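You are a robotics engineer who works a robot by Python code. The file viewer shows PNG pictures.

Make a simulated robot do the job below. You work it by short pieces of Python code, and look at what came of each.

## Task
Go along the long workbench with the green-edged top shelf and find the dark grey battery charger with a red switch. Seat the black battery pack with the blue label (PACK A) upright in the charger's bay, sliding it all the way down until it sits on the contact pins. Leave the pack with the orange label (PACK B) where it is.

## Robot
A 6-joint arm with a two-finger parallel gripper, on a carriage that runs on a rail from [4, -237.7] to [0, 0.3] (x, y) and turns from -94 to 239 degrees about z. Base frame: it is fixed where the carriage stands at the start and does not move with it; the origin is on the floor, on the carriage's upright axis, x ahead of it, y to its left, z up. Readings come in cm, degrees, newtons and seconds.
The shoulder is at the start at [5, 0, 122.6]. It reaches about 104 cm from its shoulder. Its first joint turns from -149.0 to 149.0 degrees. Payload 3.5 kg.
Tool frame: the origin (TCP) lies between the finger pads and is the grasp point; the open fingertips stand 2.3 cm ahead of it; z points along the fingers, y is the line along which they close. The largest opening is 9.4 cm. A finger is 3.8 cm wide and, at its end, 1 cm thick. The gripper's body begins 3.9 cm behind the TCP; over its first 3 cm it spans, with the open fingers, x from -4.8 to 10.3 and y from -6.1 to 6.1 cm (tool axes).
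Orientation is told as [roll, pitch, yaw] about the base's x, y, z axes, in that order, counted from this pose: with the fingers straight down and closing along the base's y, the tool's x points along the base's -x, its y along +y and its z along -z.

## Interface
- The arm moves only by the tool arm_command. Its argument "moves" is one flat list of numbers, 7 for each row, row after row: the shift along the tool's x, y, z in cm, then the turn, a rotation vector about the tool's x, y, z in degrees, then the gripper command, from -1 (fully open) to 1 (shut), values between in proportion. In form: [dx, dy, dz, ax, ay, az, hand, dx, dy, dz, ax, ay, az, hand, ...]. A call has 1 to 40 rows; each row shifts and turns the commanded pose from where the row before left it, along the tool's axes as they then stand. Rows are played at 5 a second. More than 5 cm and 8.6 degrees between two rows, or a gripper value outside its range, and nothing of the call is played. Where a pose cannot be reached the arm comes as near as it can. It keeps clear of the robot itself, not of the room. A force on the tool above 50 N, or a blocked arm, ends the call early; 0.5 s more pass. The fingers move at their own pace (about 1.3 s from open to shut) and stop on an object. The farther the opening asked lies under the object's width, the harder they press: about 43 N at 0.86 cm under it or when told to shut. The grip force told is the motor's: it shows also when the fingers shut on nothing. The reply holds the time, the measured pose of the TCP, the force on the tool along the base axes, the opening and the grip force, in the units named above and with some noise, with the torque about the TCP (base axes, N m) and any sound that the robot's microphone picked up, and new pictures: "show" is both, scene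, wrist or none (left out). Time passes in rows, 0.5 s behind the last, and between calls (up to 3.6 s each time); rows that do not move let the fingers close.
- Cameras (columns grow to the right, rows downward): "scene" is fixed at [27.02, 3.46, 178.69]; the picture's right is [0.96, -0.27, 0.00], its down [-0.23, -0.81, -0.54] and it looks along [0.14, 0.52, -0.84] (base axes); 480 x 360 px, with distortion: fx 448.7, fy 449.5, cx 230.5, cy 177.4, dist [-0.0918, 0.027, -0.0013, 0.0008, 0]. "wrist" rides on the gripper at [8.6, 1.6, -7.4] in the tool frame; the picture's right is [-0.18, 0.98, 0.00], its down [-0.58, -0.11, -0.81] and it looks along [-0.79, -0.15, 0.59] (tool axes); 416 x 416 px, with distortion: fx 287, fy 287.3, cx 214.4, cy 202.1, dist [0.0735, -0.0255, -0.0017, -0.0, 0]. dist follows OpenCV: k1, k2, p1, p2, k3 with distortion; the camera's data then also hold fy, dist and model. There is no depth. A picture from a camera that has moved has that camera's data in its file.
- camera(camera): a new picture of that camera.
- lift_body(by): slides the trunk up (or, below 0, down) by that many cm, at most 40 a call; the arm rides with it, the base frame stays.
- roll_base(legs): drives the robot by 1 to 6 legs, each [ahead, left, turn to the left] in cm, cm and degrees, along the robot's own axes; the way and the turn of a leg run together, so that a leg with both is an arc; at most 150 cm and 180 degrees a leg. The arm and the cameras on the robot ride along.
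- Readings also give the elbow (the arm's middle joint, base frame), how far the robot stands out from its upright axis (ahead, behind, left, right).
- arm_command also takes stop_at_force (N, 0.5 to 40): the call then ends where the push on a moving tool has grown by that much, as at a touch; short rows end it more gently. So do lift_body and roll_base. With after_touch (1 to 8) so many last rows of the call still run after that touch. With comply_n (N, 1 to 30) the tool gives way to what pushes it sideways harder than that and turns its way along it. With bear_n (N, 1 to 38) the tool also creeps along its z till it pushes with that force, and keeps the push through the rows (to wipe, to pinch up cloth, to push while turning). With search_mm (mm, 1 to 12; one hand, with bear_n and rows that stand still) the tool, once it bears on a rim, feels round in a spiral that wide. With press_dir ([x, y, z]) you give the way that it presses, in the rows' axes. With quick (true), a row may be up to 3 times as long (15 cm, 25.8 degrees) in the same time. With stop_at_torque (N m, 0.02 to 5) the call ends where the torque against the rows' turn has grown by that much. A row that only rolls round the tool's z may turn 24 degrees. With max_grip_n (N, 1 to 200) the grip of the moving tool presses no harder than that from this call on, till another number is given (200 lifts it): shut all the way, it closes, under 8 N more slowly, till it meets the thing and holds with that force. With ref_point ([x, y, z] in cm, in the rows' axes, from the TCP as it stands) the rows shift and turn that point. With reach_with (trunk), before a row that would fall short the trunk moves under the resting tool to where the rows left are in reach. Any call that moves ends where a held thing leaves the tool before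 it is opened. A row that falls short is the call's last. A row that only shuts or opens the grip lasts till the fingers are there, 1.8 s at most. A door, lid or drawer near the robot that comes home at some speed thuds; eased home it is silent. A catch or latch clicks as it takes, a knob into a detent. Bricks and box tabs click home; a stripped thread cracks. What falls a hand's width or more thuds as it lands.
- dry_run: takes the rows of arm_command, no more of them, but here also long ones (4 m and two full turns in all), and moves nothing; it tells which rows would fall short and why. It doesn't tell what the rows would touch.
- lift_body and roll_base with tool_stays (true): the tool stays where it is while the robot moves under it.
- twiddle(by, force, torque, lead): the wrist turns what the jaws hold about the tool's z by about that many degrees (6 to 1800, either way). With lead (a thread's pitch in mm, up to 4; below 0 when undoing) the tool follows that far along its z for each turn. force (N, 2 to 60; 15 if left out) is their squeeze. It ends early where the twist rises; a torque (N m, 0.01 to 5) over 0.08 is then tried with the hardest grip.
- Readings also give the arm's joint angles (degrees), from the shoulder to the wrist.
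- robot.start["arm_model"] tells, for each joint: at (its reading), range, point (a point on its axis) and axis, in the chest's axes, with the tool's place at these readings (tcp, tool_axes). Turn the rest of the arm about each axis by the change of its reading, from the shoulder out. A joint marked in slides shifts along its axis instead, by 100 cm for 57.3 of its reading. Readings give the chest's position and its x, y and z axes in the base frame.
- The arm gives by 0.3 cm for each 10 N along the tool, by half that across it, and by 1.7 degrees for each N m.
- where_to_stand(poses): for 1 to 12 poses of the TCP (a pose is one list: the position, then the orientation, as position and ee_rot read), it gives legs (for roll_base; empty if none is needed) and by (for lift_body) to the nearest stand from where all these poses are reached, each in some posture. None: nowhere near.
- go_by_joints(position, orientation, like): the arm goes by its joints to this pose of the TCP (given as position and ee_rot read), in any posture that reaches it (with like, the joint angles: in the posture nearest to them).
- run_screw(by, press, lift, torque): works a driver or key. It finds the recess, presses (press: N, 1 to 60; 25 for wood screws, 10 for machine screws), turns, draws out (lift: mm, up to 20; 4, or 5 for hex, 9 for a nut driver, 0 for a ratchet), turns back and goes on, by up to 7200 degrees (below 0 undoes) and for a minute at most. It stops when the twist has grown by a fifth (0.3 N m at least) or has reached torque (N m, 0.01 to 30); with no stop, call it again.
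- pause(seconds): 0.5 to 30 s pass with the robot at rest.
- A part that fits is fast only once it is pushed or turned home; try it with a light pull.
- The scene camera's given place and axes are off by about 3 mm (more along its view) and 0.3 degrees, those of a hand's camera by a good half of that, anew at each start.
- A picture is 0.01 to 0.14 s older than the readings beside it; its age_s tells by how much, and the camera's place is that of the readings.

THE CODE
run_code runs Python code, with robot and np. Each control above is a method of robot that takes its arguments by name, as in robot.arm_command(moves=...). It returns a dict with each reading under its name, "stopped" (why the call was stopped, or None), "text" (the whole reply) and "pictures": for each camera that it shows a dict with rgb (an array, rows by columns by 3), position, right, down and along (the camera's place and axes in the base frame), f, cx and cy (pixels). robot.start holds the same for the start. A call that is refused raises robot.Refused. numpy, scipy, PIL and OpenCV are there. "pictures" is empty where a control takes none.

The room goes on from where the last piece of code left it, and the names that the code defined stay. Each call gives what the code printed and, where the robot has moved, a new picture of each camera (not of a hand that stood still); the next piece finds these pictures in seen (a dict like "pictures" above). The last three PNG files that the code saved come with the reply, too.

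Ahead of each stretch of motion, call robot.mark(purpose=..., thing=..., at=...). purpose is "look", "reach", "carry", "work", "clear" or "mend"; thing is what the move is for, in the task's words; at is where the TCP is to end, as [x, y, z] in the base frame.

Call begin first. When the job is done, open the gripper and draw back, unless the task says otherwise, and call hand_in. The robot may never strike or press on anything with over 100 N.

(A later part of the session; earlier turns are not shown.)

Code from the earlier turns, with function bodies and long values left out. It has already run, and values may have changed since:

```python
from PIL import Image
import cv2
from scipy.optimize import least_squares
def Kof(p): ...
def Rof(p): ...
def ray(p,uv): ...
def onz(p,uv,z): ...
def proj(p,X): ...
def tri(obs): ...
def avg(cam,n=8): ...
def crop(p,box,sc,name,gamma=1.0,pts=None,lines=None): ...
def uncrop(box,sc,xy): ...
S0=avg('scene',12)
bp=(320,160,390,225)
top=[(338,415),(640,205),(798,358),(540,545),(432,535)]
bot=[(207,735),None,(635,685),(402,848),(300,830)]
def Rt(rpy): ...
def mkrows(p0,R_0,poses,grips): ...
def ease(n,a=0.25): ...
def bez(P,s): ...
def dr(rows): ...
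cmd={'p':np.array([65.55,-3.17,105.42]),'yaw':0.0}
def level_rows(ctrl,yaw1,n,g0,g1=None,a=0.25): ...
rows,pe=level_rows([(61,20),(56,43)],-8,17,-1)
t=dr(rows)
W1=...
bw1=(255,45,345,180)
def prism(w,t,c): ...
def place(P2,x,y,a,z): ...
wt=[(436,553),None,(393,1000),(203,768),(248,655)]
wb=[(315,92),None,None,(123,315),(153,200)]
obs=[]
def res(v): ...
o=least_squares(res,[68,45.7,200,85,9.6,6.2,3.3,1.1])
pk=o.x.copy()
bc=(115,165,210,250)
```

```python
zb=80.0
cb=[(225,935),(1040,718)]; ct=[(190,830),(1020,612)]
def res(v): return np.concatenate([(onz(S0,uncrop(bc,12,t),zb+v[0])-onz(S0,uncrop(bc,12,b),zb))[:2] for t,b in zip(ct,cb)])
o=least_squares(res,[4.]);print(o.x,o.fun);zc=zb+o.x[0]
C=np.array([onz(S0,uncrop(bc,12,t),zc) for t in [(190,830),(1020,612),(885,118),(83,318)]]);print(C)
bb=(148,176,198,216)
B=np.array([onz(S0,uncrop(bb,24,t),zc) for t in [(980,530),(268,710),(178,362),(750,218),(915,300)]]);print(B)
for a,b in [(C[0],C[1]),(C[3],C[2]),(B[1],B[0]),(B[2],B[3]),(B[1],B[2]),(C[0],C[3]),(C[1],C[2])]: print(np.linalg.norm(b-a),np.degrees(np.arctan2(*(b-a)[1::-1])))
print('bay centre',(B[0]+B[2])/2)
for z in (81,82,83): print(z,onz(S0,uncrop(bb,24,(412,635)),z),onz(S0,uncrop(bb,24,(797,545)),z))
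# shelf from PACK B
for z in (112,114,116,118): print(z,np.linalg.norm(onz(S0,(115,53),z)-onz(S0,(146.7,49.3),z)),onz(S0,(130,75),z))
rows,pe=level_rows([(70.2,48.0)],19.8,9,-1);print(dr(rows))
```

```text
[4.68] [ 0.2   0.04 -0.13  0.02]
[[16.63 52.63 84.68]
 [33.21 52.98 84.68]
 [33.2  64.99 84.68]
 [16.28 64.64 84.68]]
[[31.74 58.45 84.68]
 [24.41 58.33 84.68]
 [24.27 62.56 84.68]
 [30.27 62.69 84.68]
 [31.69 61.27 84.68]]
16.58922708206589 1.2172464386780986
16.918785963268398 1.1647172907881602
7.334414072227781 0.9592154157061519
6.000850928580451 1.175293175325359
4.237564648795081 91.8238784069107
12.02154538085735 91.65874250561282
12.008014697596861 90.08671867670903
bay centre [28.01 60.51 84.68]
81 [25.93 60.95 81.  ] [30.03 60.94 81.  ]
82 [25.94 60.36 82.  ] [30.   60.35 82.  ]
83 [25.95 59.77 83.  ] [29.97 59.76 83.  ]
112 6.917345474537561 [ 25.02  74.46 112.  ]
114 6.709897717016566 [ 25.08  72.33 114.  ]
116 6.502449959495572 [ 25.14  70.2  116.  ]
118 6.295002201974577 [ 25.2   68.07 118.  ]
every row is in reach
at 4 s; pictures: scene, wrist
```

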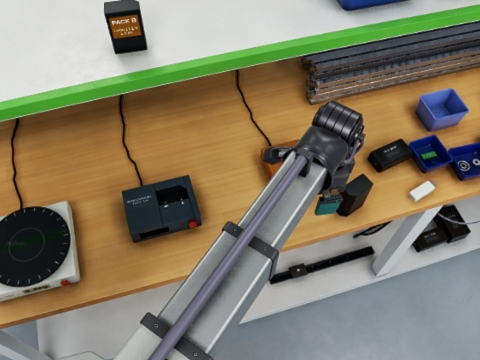

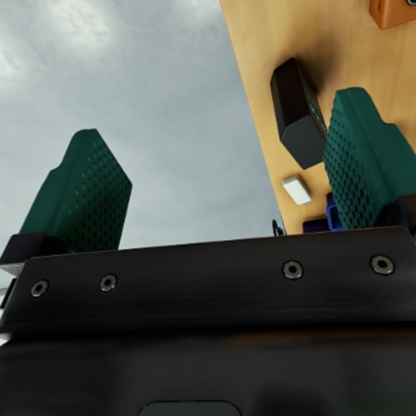

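```python
robot.mark(purpose='reach',thing='black battery pack with the blue label (PACK A)',at=[70.2,48.0,88.0])
r=robot.arm_command(moves=rows); print(r['text'])
cmd['p']=pe;cmd['yaw']=19.8
W2=avg('wrist',8)
print(W2['position'])
def packlines(p,v):
    x,y,a,z,h,w,t,c=v
    T=proj(p,place(prism(w,t,c),x,y,a,z+h));Bm=proj(p,place(prism(w,t,c),x,y,a,z))
    return [np.r_[T,T[:1]],np.r_[Bm,Bm[:1]]]+[np.array([a_,b_]) for a_,b_ in zip(T,Bm)]
crop(W2,(150,0,290,110),8,'w2.png',0.6,lines=packlines(W2,pk))
```

```text
clock: 6.2
position: [70.05, 47.89, 105.4]
ee_rot: [0.0, 0.0, 19.7]
force: [0.3, 0.4, 0.3]
ft_torque: [0.02, 0.02, -0.01]
grip_width: 9.39
grip_force: 0.0
joint angles: [-36.4, 0.0, 11.7, 11.7, -0.1, -90.1, 16.8]
elbow: [62.02, 42.09, 122.62]
joints allow a turn about the tool's z of: [150.0, -180.0]
trunk travel left (down, up): [-75.1, 21.9]
robot x, y, heading: [-0.01, -0.18, -0.1]
stands out: [75.2, 21.9, 54.4, 258.9]
chest position: [0.19, 0.05, 122.59]
chest axes: [[1.0, 0.0, 0.0], [0.0, 1.0, 0.0], [0.0, 0.0, 1.0]]
[ 61.33  46.47 112.89]
at 6 s; pictures: scene, wrist, w2.png
```

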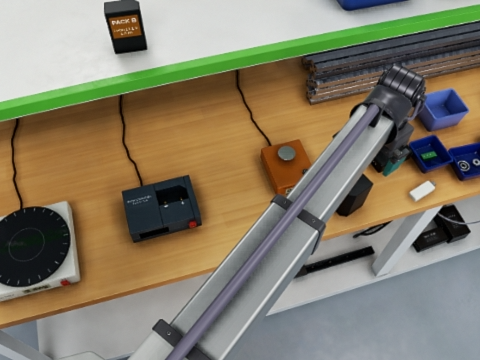

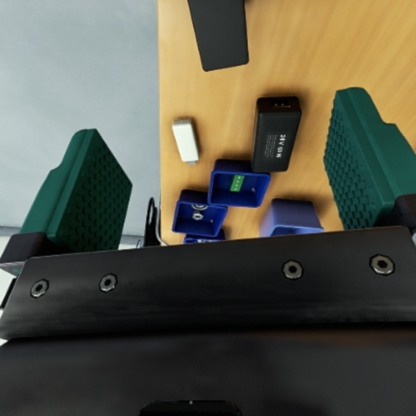

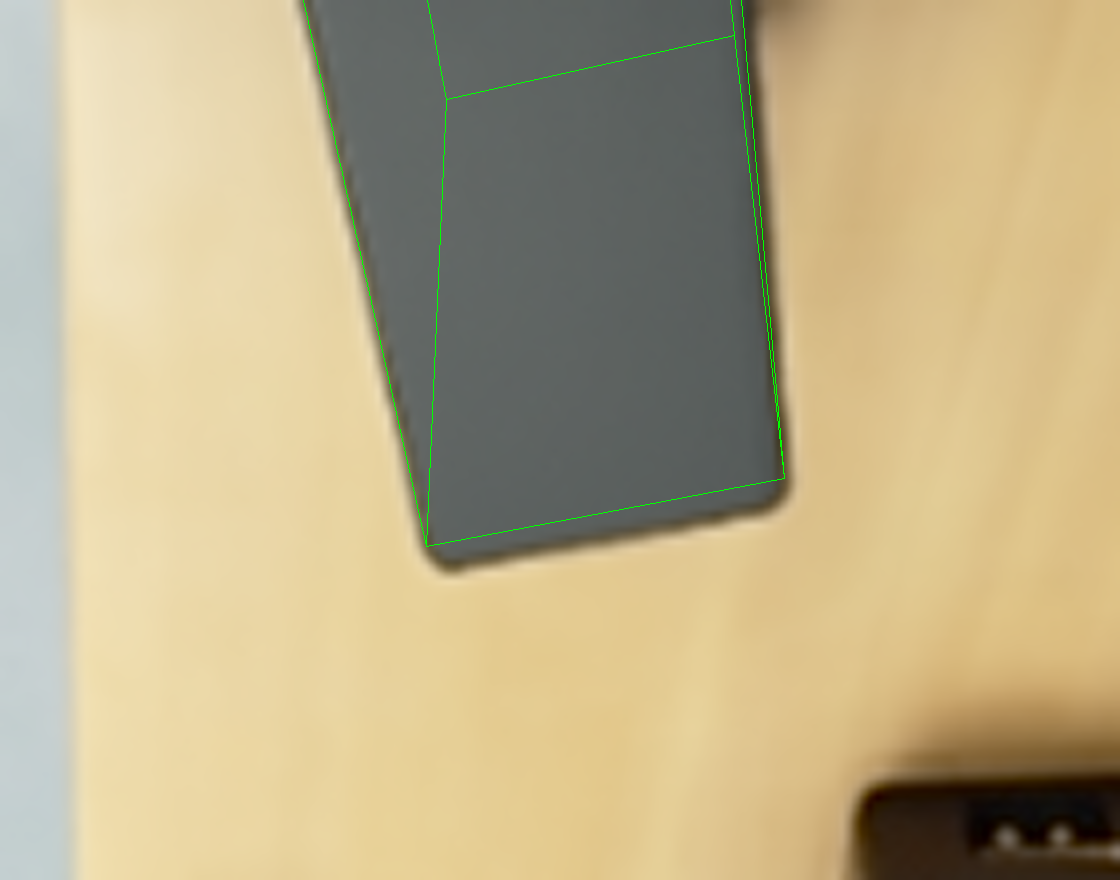

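```python
r=robot.lift_body(by=-17.2); print(r['text'])
cmd['p']=cmd['p']+[0,0,-17.2]
W3=avg('wrist',8)
print(W3['position'])
crop(W3,(0,0,416,300),3,'w3.png',0.6,lines=packlines(W3,pk))
```

```text
clock: 8.7
position: [70.08, 47.87, 88.18]
ee_rot: [0.0, 0.0, 19.6]
force: [-0.6, -0.1, 0.0]
ft_torque: [0.01, 0.02, 0.01]
grip_width: 9.39
grip_force: 0.0
joint angles: [-36.4, 0.0, 11.7, 11.7, -0.1, -90.0, 16.8]
elbow: [62.2, 41.93, 105.36]
trunk travel left (down, up): [-57.9, 39.1]
robot x, y, heading: [-0.01, -0.18, -0.1]
stands out: [75.2, 21.9, 54.3, 258.9]
chest position: [0.06, -0.06, 105.4]
chest axes: [[1.0, 0.0, 0.0], [0.0, 1.0, 0.0], [0.0, 0.0, 1.0]]
[61.37 46.46 95.71]
at 9 s; pictures: scene, wrist, w3.png
```

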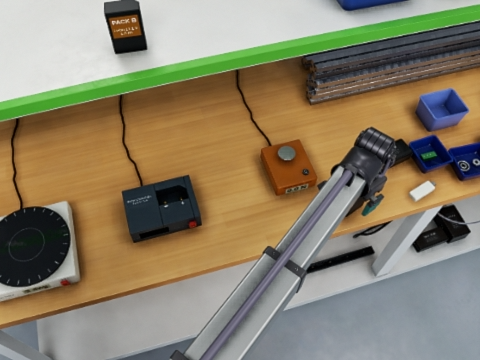

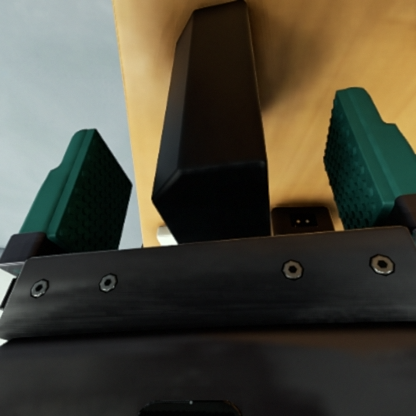

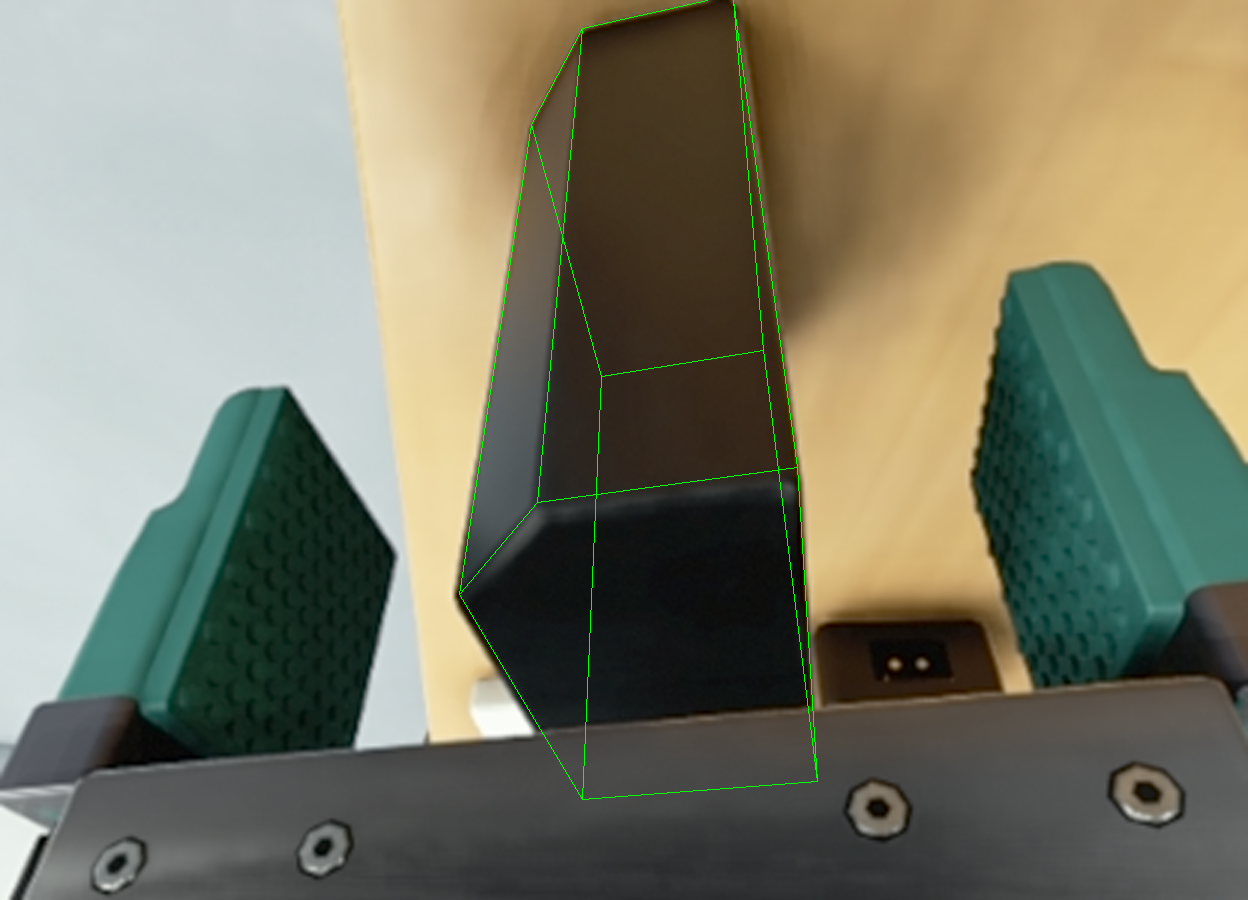

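```python
Rc=Rt([0,0,cmd['yaw']])
r=robot.arm_command(moves=[-0.3,0.1,0,0,0,0,1]+[0,0,0,0,0,0,1]*7); print(r['text'])
cmd['p']=cmd['p']+Rc@np.array([-0.3,0.1,0])
rg=r
W4=avg('wrist',8)
print(W4['position'],cmd)
crop(W4,(0,0,416,300),3,'w4.png',0.6,lines=packlines(W4,pk))
```

```text
clock: 10.3
position: [70.37, 48.37, 88.31]
ee_rot: [0.0, 0.1, 19.6]
force: [1.0, -0.7, -0.2]
mean force: [0.09, -0.2, -0.09]
ft_torque: [0.03, -0.03, -0.06]
grip_width: 3.78
grip_force: 43.1
joint angles: [-36.4, 0.0, 11.8, 11.8, -0.1, -90.1, 16.8]
elbow: [62.39, 42.28, 105.37]
joints allow a turn about the tool's z of: [150.0, -180.0]
trunk travel left (down, up): [-57.9, 39.1]
robot x, y, heading: [-0.01, -0.18, -0.1]
stands out: [75.5, 21.8, 53.7, 258.9]
chest position: [0.06, -0.06, 105.4]
chest axes: [[1.0, 0.0, 0.0], [0.0, 1.0, 0.0], [0.0, 0.0, 1.0]]
[61.69 46.85 95.58] {'p': array([70.45, 48.2 , 88.22]), 'yaw': 19.8}
at 10 s; pictures: scene, wrist, w4.png
```

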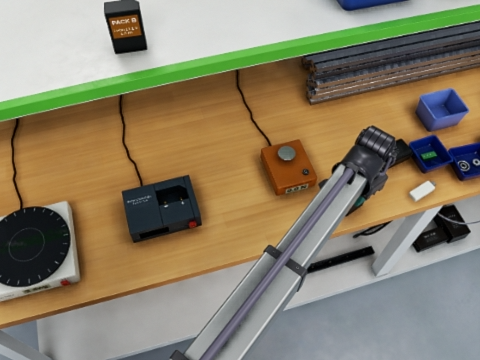

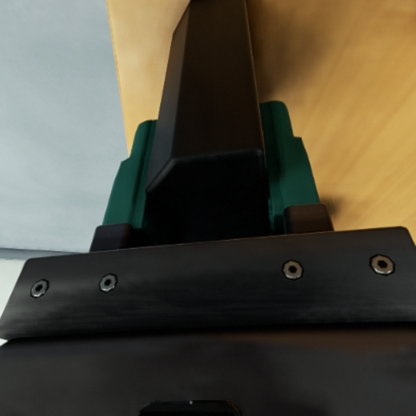

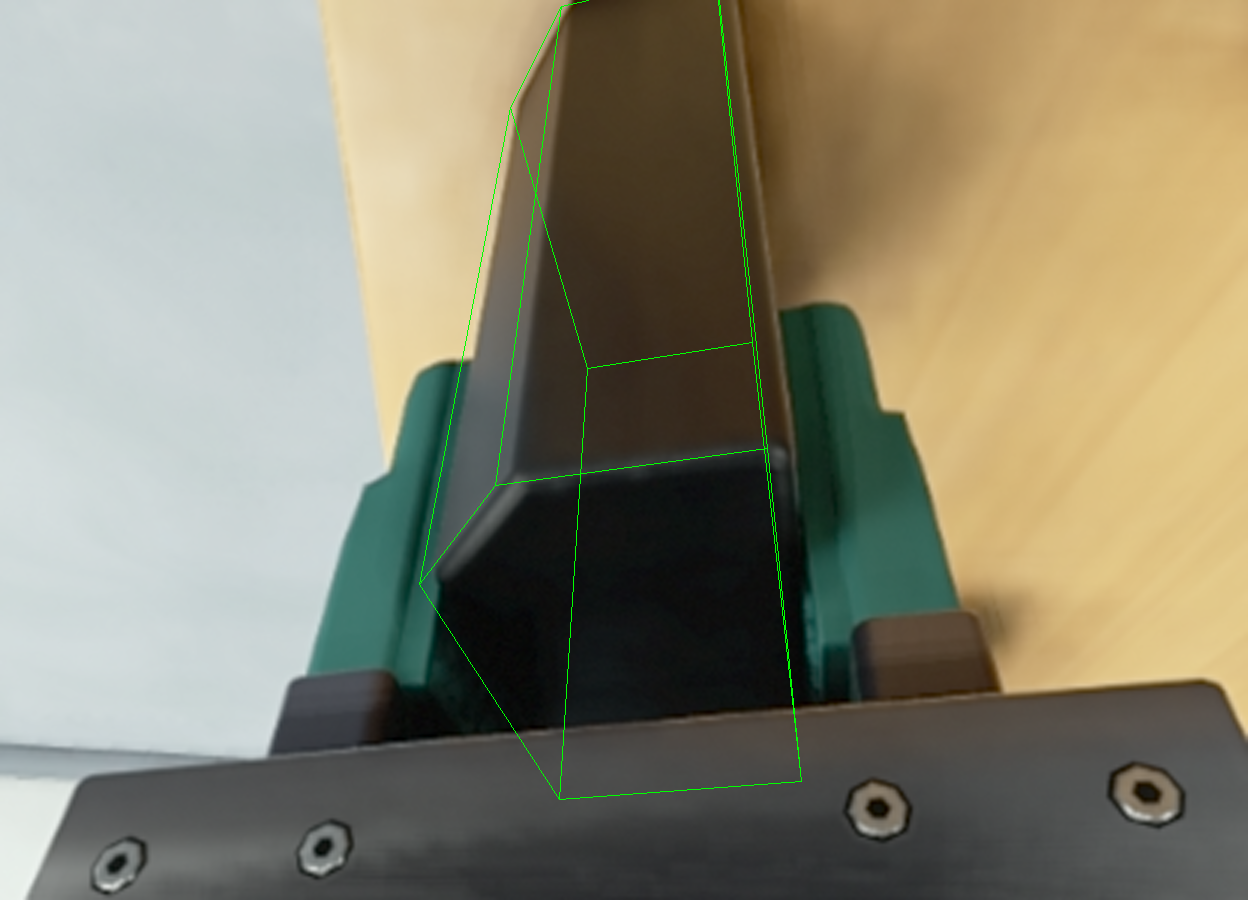

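```python
bB=(90,0,170,100); crop(S0,bB,10,'s0B.png',0.6)
bO=(250,128,330,205); crop(S0,bO,12,'s0O.png',0.8)
```

```text
at 10 s; pictures: s0B.png, s0O.png
```

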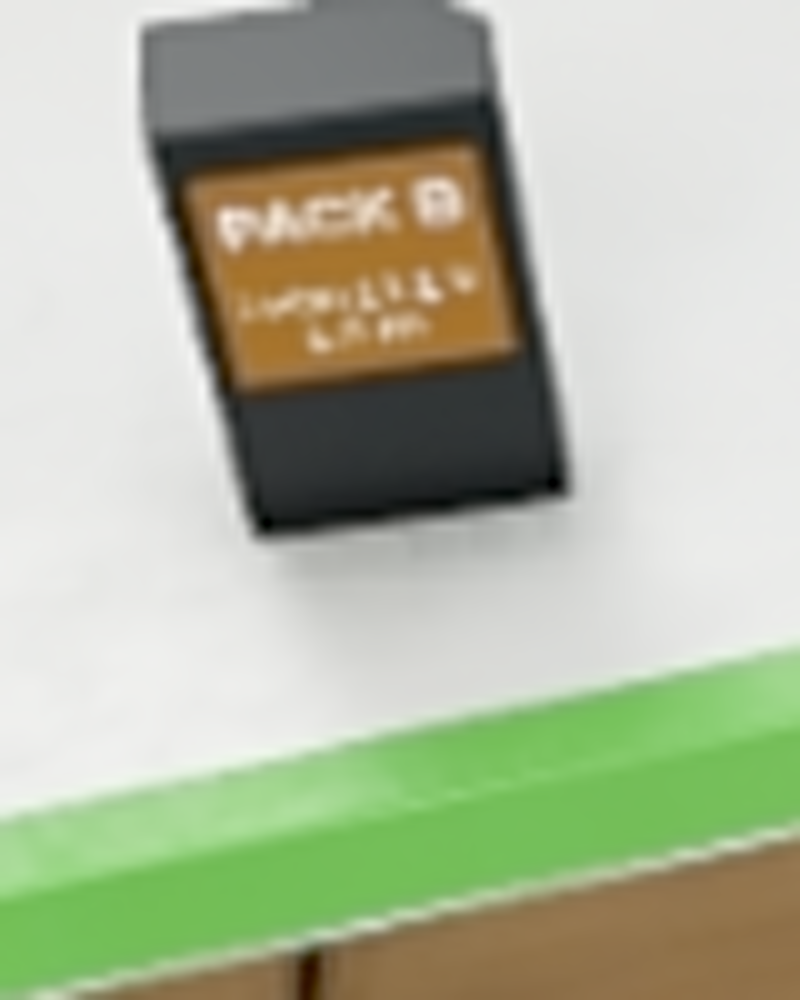

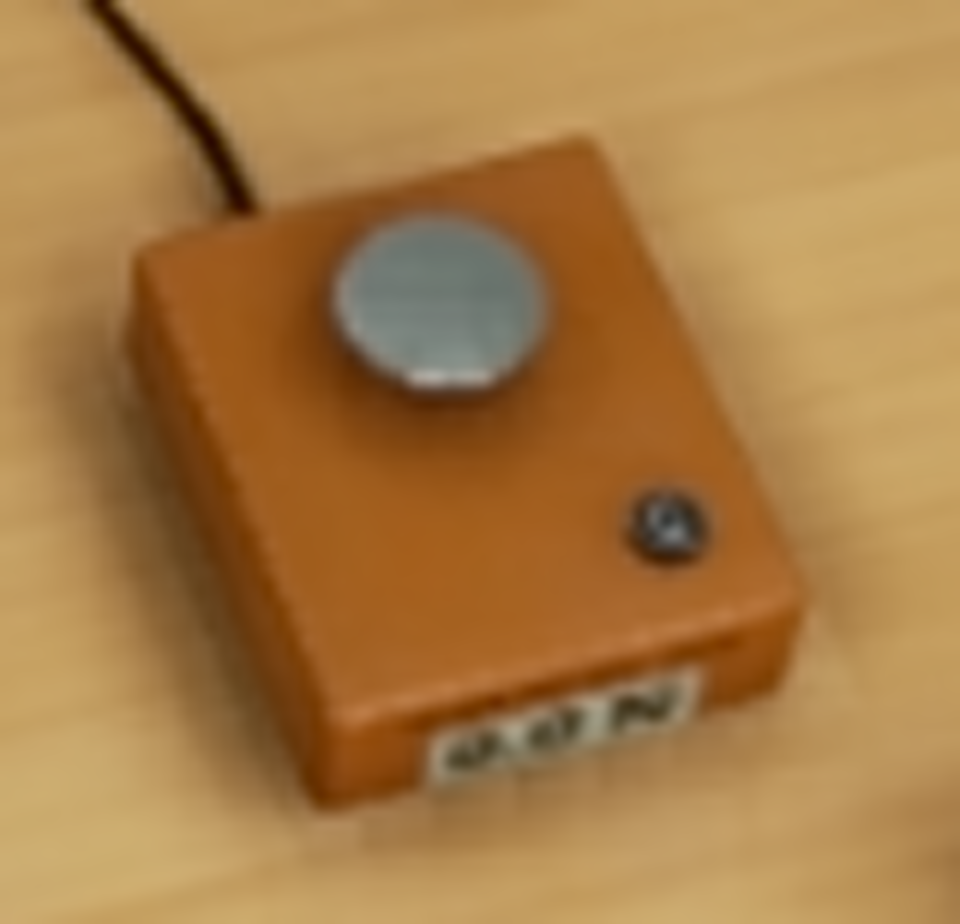

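```python
oB=[(0,1,(495,97)),(1,1,(145,137)),(2,1,(140,27)),(4,1,(488,18)),(0,0,(574,494)),(1,0,(255,541))]
for w in (6.6,6.9):
    def res(v):
        x,y,a,z,h=v
        return np.concatenate([proj(S0,place(prism(w,3.7,1.2),x,y,a,z+h*k)[i])[0]-uncrop(bB,10,uv) for i,k,uv in oB])
    o=least_squares(res,[25,78,-8,115,10]);print(w,o.x,o.fun,'edge',onz(S0,uncrop(bB,10,(400,810)),o.x[3]))
cb=[(325,812),(782,688)]; ct=[(330,715),(803,590)]
def res(v): return np.concatenate([(onz(S0,uncrop(bO,12,t),zb+v[0])-onz(S0,uncrop(bO,12,b),zb))[:2] for t,b in zip(ct,cb)])
o=least_squares(res,[4.]);print(o.x,o.fun)
print([onz(S0,uncrop(bO,12,t),zb+o.x[0]) for t in [(330,715),(803,590),(590,130),(135,250)]], onz(S0,uncrop(bO,12,(440,300)),87))
save=dict(cmd)
rows,pe=level_rows([(48,49),(28.0,60.3)],181.2,27,1,a=0.2)
print(np.abs(np.array(rows).reshape(-1,7)).max(0)); print(dr(rows))
```

```text
6.6 [ 26.45  79.27  -4.8  115.58   9.82] [ 0.05 -0.1   0.11  0.55  0.17 -0.34 -0.13 -0.17 -0.09  0.16 -0.12 -0.11] edge [ 24.82  69.16 115.58]
6.9 [ 26.43  82.47  -4.96 112.84  10.29] [ 0.06 -0.27  0.03  0.32  0.15 -0.08 -0.06 -0.02 -0.05  0.19 -0.15 -0.14] edge [ 24.73  72.01 112.84]
[3.85] [-0.2   0.12 -0.15  0.08]
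[array([53.59, 55.96, 83.85]), array([64.16, 56.19, 83.85]), array([64.04, 68.78, 83.85]), array([53.31, 68.34, 83.85])] [58.21 63.24 87.  ]
[2.05 2.   0.   0.   0.   7.34 1.  ]
every row is in reach
at 10 s; pictures: scene, wrist
```

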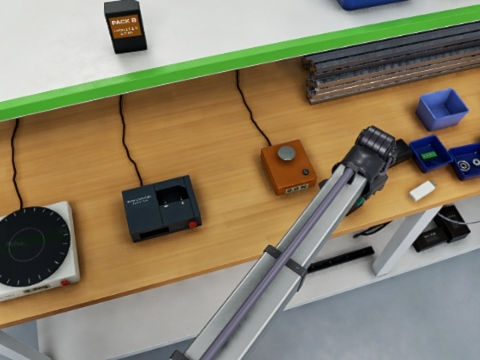

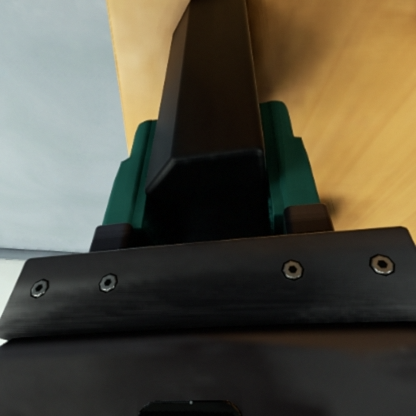

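```python
robot.mark(purpose='carry',thing='black battery pack with the blue label (PACK A)',at=[28.0,60.5,89.0])
r=robot.lift_body(by=7.5); print(r['text'])
cmd['p']=cmd['p']+[0,0,7.5]
W5=avg('wrist',8)
# camera mount in the tool frame
def mount(p,rd):
    R=Rt(rd['ee_rot']); return R.T@(p['position']-np.array(rd['position'])), Rof(p)@R
mt,mR=mount(W5,r); print(mt,mR)
def camat(pos,yaw,like=W5):
    R=Rt([0,0,yaw]);q=dict(like);q['position']=np.array(pos)+R@mt;M=mR@R.T
    q['right'],q['down'],q['along']=M;return q
a=np.clip((W5['rgb']/255)**0.6*255,0,255).astype(np.uint8);a=np.ascontiguousarray(cv2.resize(a,None,fx=2,fy=2))
P=[cmd['p'],np.array([45,48,cmd['p'][2]]),np.array([28,60.4,cmd['p'][2]])]
for s,col in zip((0.6,0.7,0.75,0.8,0.85,0.9),[(255,0,0),(0,255,0),(0,0,255),(255,255,0),(0,255,255),(255,0,255)]):
    pos=bez(P,s);yaw=19.8+161.4*s
    uv=proj(camat(pos,yaw),B);print(s,pos,yaw,uv.round(0).tolist())
    cv2.polylines(a,[(uv*2).astype(np.int32)],True,col,1)
Image.fromarray(a).save('sim.png')
```

```text
clock: 11.7
position: [70.4, 48.32, 95.84]
ee_rot: [0.0, 0.1, 19.6]
force: [-0.1, 1.0, -3.1]
ft_torque: [-0.03, -0.01, 0.01]
grip_width: 3.78
grip_force: 43.5
joint angles: [-36.5, 0.0, 11.8, 11.8, -0.1, -90.1, 16.9]
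elbow: [62.18, 42.45, 113.18]
trunk travel left (down, up): [-65.4, 31.6]
robot x, y, heading: [-0.01, -0.18, -0.1]
stands out: [75.5, 21.8, 53.8, 258.9]
chest position: [-0.03, 0.06, 113.15]
chest axes: [[1.0, 0.0, -0.0004], [0.0, 1.0, -0.0003], [0.0004, 0.0003, 1.0]]
[ 8.66  1.5  -7.31] [[-0.18  0.98  0.  ]
 [-0.58 -0.11 -0.81]
 [-0.79 -0.15  0.59]]
0.6 [42.95 52.5  95.72] 116.64 [[322.0, 151.0], [396.0, 166.0], [364.0, 194.0], [311.0, 185.0], [305.0, 173.0]]
0.7 [38.96 54.09 95.72] 132.78 [[262.0, 140.0], [324.0, 171.0], [292.0, 195.0], [245.0, 175.0], [242.0, 161.0]]
0.75 [37.03 54.99 95.72] 140.85000000000002 [[239.0, 126.0], [297.0, 167.0], [263.0, 189.0], [218.0, 163.0], [216.0, 147.0]]
0.8 [35.14 55.94 95.72] 148.92000000000002 [[222.0, 105.0], [276.0, 158.0], [239.0, 180.0], [195.0, 145.0], [195.0, 126.0]]
0.85 [33.29 56.96 95.72] 156.99 [[211.0, 78.0], [261.0, 146.0], [220.0, 166.0], [177.0, 122.0], [179.0, 99.0]]
0.9 [31.48 58.05 95.72] 165.06000000000003 [[209.0, 44.0], [251.0, 130.0], [205.0, 148.0], [165.0, 91.0], [171.0, 64.0]]
at 12 s; pictures: scene, wrist, sim.png
```

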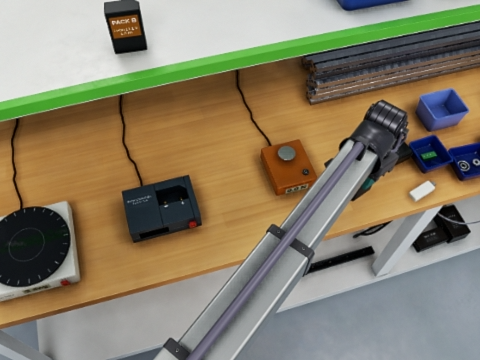

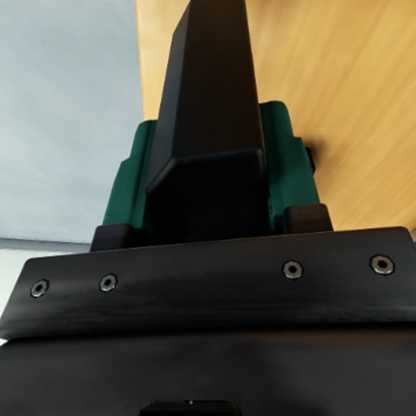

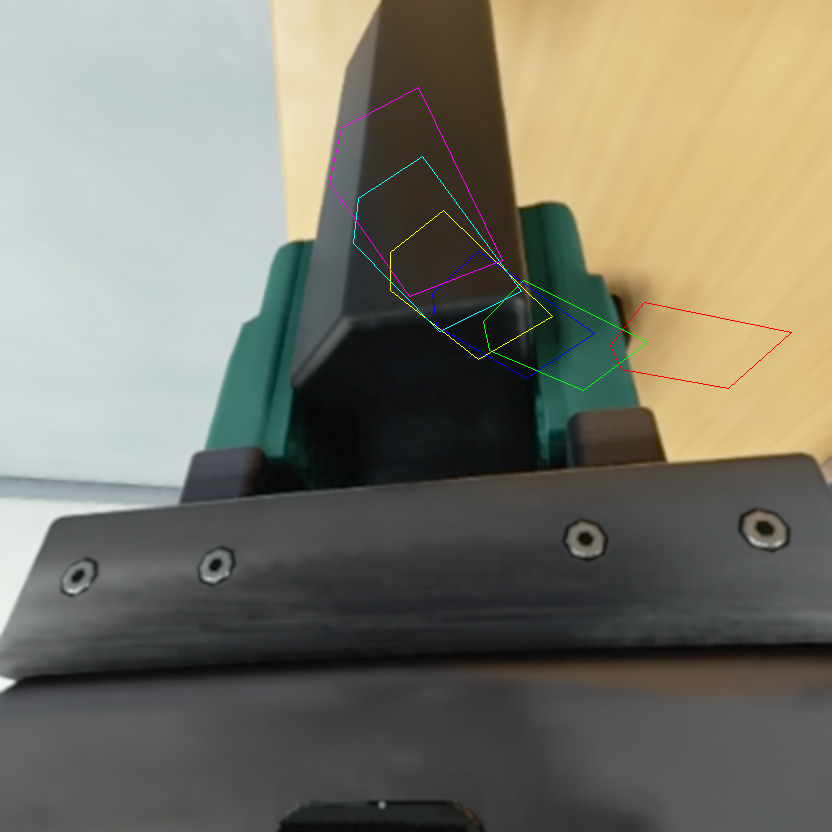

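```python
a=np.clip((W5['rgb']/255)**0.6*255,0,255).astype(np.uint8);a=np.ascontiguousarray(cv2.resize(a,None,fx=2,fy=2))
for (x,y,yaw),col in zip([(32,53,175),(33,53,172),(31.5,54.5,178),(33,54,175),(28,60.5,181.2)],[(255,0,0),(0,255,0),(0,0,255),(255,255,0),(255,0,255)]):
    q=camat((x,y,95.75),yaw)
    for Pn in (B,C):
        uv=proj(q,Pn); cv2.polylines(a,[(uv*2).astype(np.int32)],True,col,1)
Image.fromarray(a).save('sim.png')
```

```text
at 12 s; pictures: sim.png
```

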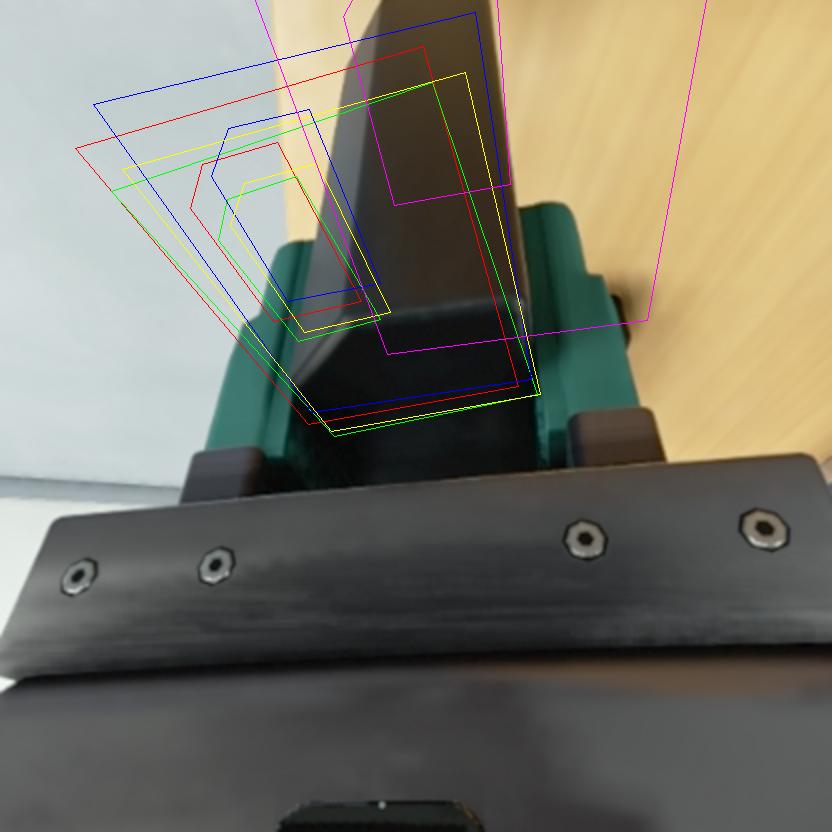

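```python
rows,pe=level_rows([(45,46.5),(29.0,53.0)],181.2,26,1,a=0.2)
print(np.abs(np.array(rows).reshape(-1,7)).max(0)); t=dr(rows);print(t)
if 'every row' in t:
    r=robot.arm_command(moves=rows); print(r['text'])
    cmd['p']=pe;cmd['yaw']=181.2; r6=r
    W6=avg('wrist',10); S6=avg('scene',10)
    print(W6['position'])
    cl=lambda p,Pn:(lambda u:np.r_[u,u[:1]])(proj(p,Pn))
    crop(W6,(0,0,260,220),5,'w6.png',0.55,lines=[cl(W6,B),cl(W6,C)])
    crop(S6,(100,150,260,290),7,'s6.png',0.6)
```

```text
[1.92 2.04 0.   0.   0.   7.62 1.  ]
every row is in reach
clock: 17.4
position: [29.03, 52.99, 95.77]
ee_rot: [0.1, -0.2, -178.9]
force: [0.4, 0.3, -3.4]
ft_torque: [-0.04, 0.0, 0.0]
grip_width: 3.78
grip_force: 42.8
joint angles: [-65.6, 0.0, 5.2, 5.2, 0.1, -90.1, -115.6]
elbow: [24.98, 44.09, 113.14]
joints allow a turn about the tool's z of: [280.0, -50.0]
trunk travel left (down, up): [-65.4, 31.6]
robot x, y, heading: [-0.01, -0.18, -0.1]
stands out: [40.7, 21.9, 58.0, 258.9]
chest position: [-0.05, 0.05, 113.15]
chest axes: [[1.0, 0.0, -0.0002], [0.0, 1.0, -0.0002], [0.0002, 0.0002, 1.0]]
[ 37.76  51.76 103.17]
at 17 s; pictures: scene, wrist, w6.png, s6.png
```

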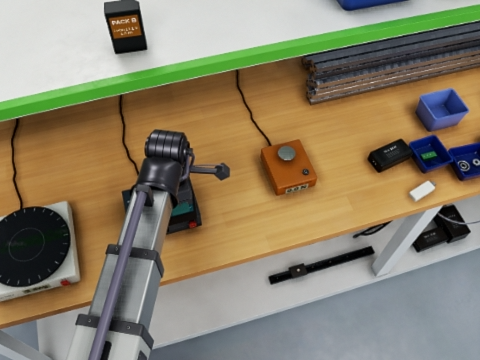

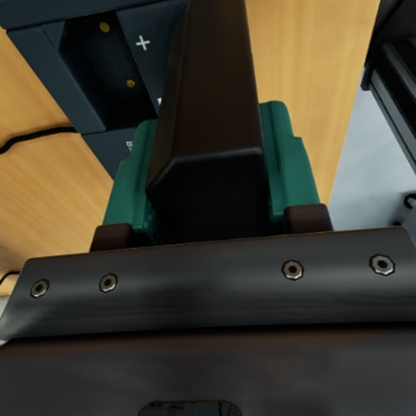

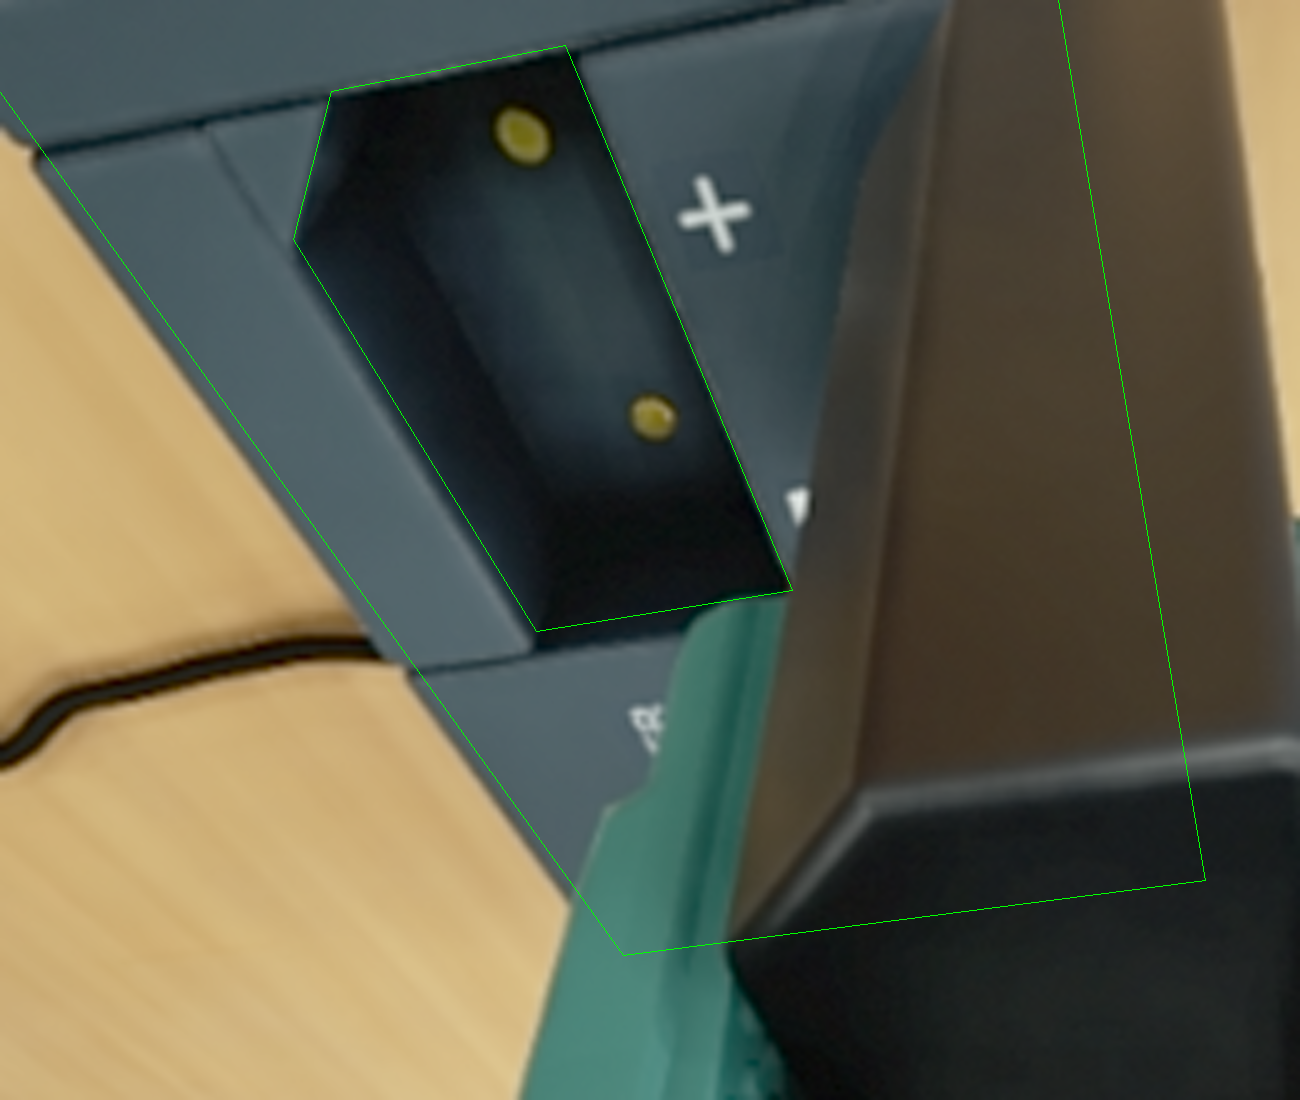

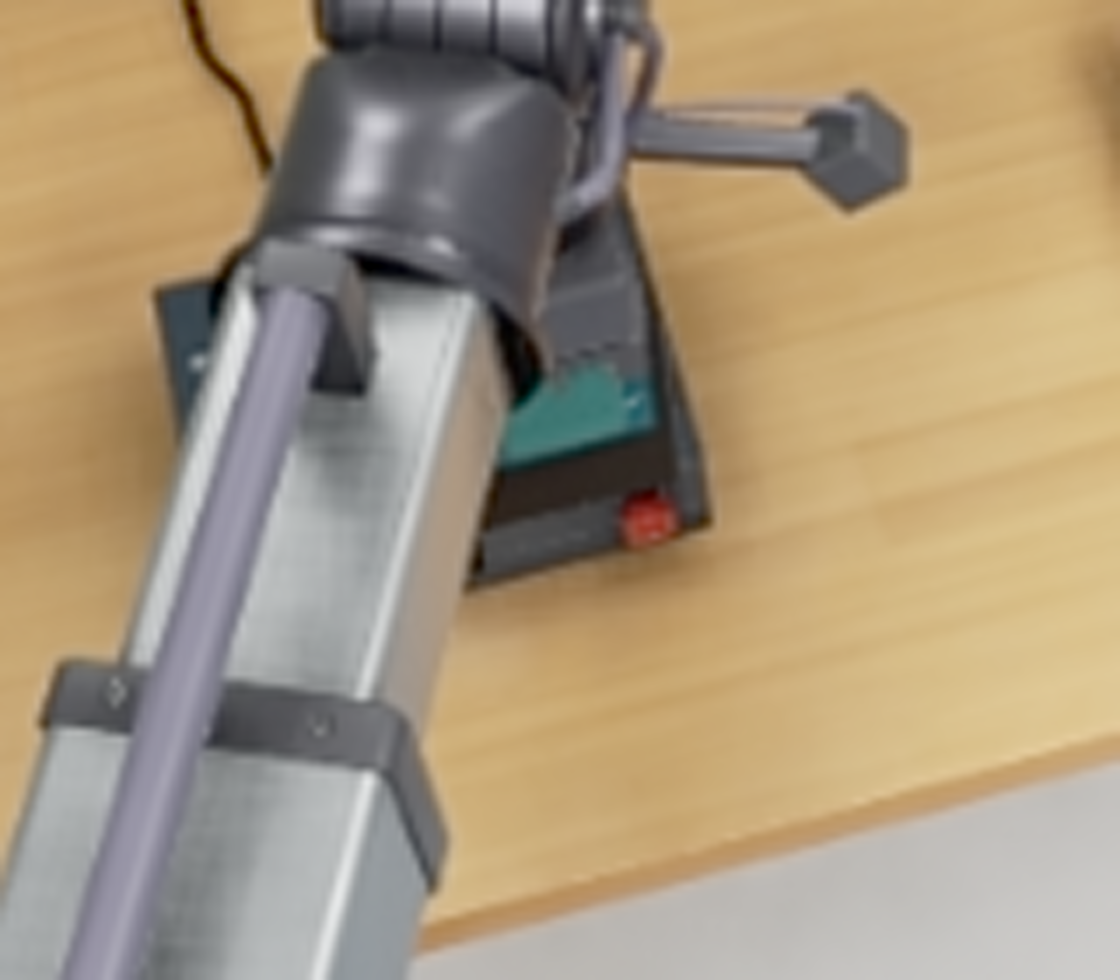

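```python
from scipy.ndimage import map_coordinates, gaussian_filter1d
def gray(p): return np.array(p['rgb'],float)@[0.3,0.5,0.2]
def edgepts(p,a,b,n=8,rng=4,pol=0,lo=0.12,hi=0.88,mode='edge'):
    g=gray(p);a=np.array(a,float);b=np.array(b,float);d=(b-a)/np.linalg.norm(b-a);nn=np.array([-d[1],d[0]])
    ts=np.arange(-rng,rng+.01,0.1);out=[]
    for s in np.linspace(lo,hi,n):
        c=a+(b-a)*s
        pr=np.mean([map_coordinates(g,[(c+d*k)[1]+ts*nn[1],(c+d*k)[0]+ts*nn[0]],order=3,mode='nearest') for k in (-1,0,1)],0)
        if mode=='edge':
            gr=gaussian_filter1d(pr,4,order=1,mode='nearest'); gr=np.abs(gr) if pol==0 else gr*pol
        else: gr=-gaussian_filter1d(pr,3,mode='nearest')
        out.append(c+nn*ts[np.argmax(gr)])
    return np.array(out)
U=lambda box,sc:(lambda x,y:uncrop(box,sc,(x,y)))
u6=U((0,0,260,220),5); u0=U(bb,24); uc=U(bc,12); up=U(bp,15); u1=U(bw1,8); u2=U((150,0,290,110),8); u3=U((0,0,416,300),3)
E=[]  # (view, object, edge id, points)
def add(v,obj,e,a,b,**k): E.append((v,obj,e,edgepts(V[v],a,b,**k)))
V={'S0':S0,'W1':W1,'W2':W2,'W3':W3,'W6':W6}
# bay rim, corners 0..4 as prism()
add('S0','bay',((0,1),(1,1)),u0(980,530),u0(268,710),rng=1.5,lo=.35,hi=.68,n=5)
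add('S0','bay',((1,1),(2,1)),u0(268,710),u0(178,362),rng=1.5,n=5,lo=.2,hi=.8)
add('S0','bay',((2,1),(3,1)),u0(178,362),u0(750,218),rng=1.5)
add('S0','bay',((3,1),(4,1)),u0(750,218),u0(915,300),rng=1.5,n=3,lo=.3,hi=.7)
add('S0','bay',((4,1),(0,1)),u0(915,300),u0(980,530),rng=1.5,n=4,lo=.25,hi=.75)
add('W6','bay',((0,1),(1,1)),u6(580,62),u6(790,590),rng=2.5,hi=.8)
add('W6','bay',((1,1),(2,1)),u6(680,638),u6(535,652),rng=2.5,n=5)
add('W6','bay',((2,1),(3,1)),u6(535,648),u6(295,265),rng=2.5)
add('W6','bay',((3,1),(4,1)),u6(295,245),u6(328,105),rng=2.5,n=4,lo=.25,hi=.8)
add('W6','bay',((4,1),(0,1)),u6(332,92),u6(575,45),rng=2.5,n=6)
# charger outline
add('S0','out','back',uc(83,318),uc(885,118),rng=1.5,lo=.4,hi=.85)
add('S0','out','left',uc(83,318),uc(190,830),rng=1.5)
add('S0','out','right',uc(885,118),uc(1020,612),rng=1.5)
add('W6','out','back',u6(33,165),u6(360,625),rng=2.5)
add('W6','out','back',u6(410,682),u6(570,900),rng=2.5,n=4)
# pack on the bench
add('S0','pack',((0,1),(1,1)),up(338,415),up(640,205),rng=1.5)
add('S0','pack',((1,1),(2,1)),up(640,205),up(798,358),rng=1.5,n=5,lo=.2,hi=.8)
add('S0','pack',((2,1),(2,0)),up(798,358),up(635,685),rng=1.5)
add('S0','pack',((2,0),(3,0)),up(635,685),up(402,848),rng=1.5,n=6)
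add('S0','pack',((3,0),(4,0)),up(402,848),up(300,830),rng=1.5,n=3,lo=.3,hi=.7)
add('S0','pack',((4,0),(0,0)),up(300,830),up(207,735),rng=1.5,n=3,lo=.3,hi=.7)
add('S0','pack',((0,0),(0,1)),up(207,735),up(338,415),rng=1.5)
add('W1','pack',((0,0),(4,0)),u1(315,92),u1(153,200),rng=1.5,n=5,lo=.2,hi=.8)
add('W1','pack',((4,0),(3,0)),u1(153,200),u1(123,315),rng=1.5,n=3,lo=.3,hi=.7)
add('W1','pack',((3,0),(3,1)),u1(123,315),u1(203,768),rng=1.5)
add('W1','pack',((3,1),(2,1)),u1(203,768),u1(393,1000),rng=1.5)
add('W1','pack',((2,1),(1,1)),u1(393,1000),u1(545,930),rng=1.5,n=4,lo=.2,hi=.8)
add('W1','pack',((1,0),(1,1)),u1(495,410),u1(580,690),rng=1.5,n=5,lo=.2,hi=.8)
add('W2','pack',((3,1),(2,1)),u2(305,15),u2(425,550),rng=2)
add('W2','pack',((2,1),(1,1)),u2(440,575),u2(785,508),rng=2)
add('W2','pack',((1,1),(0,1)),u2(792,480),u2(757,40),rng=2)
add('W3','pack',((0,0),(4,0)),u3(700,3),u3(583,31),rng=2,n=5,lo=.2,hi=.85)
add('W3','pack',((4,0),(3,0)),u3(581,31),u3(530,127),rng=2,n=5,lo=.2,hi=.8)
add('W3','pack',((3,0),(3,1)),u3(530,127),u3(456,597),rng=2)
add('W3','pack',((3,1),(2,1)),u3(456,600),u3(500,678),rng=2,n=4,lo=.2)
add('W3','pack',((0,1),(1,1)),u3(801,490),u3(811,615),rng=2,n=5)
def pts(v): return np.concatenate([e[3] for e in E if e[0]==v])
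crop(W6,(0,0,200,190),6,'e1.png',0.55,pts=pts('W6'))
crop(S0,(115,165,210,250),12,'e2.png',0.55,pts=pts('S0'))
crop(W3,(100,0,320,260),4,'e3.png',0.55,pts=pts('W3'))
```

```text
at 17 s; pictures: e1.png, e2.png, e3.png
```

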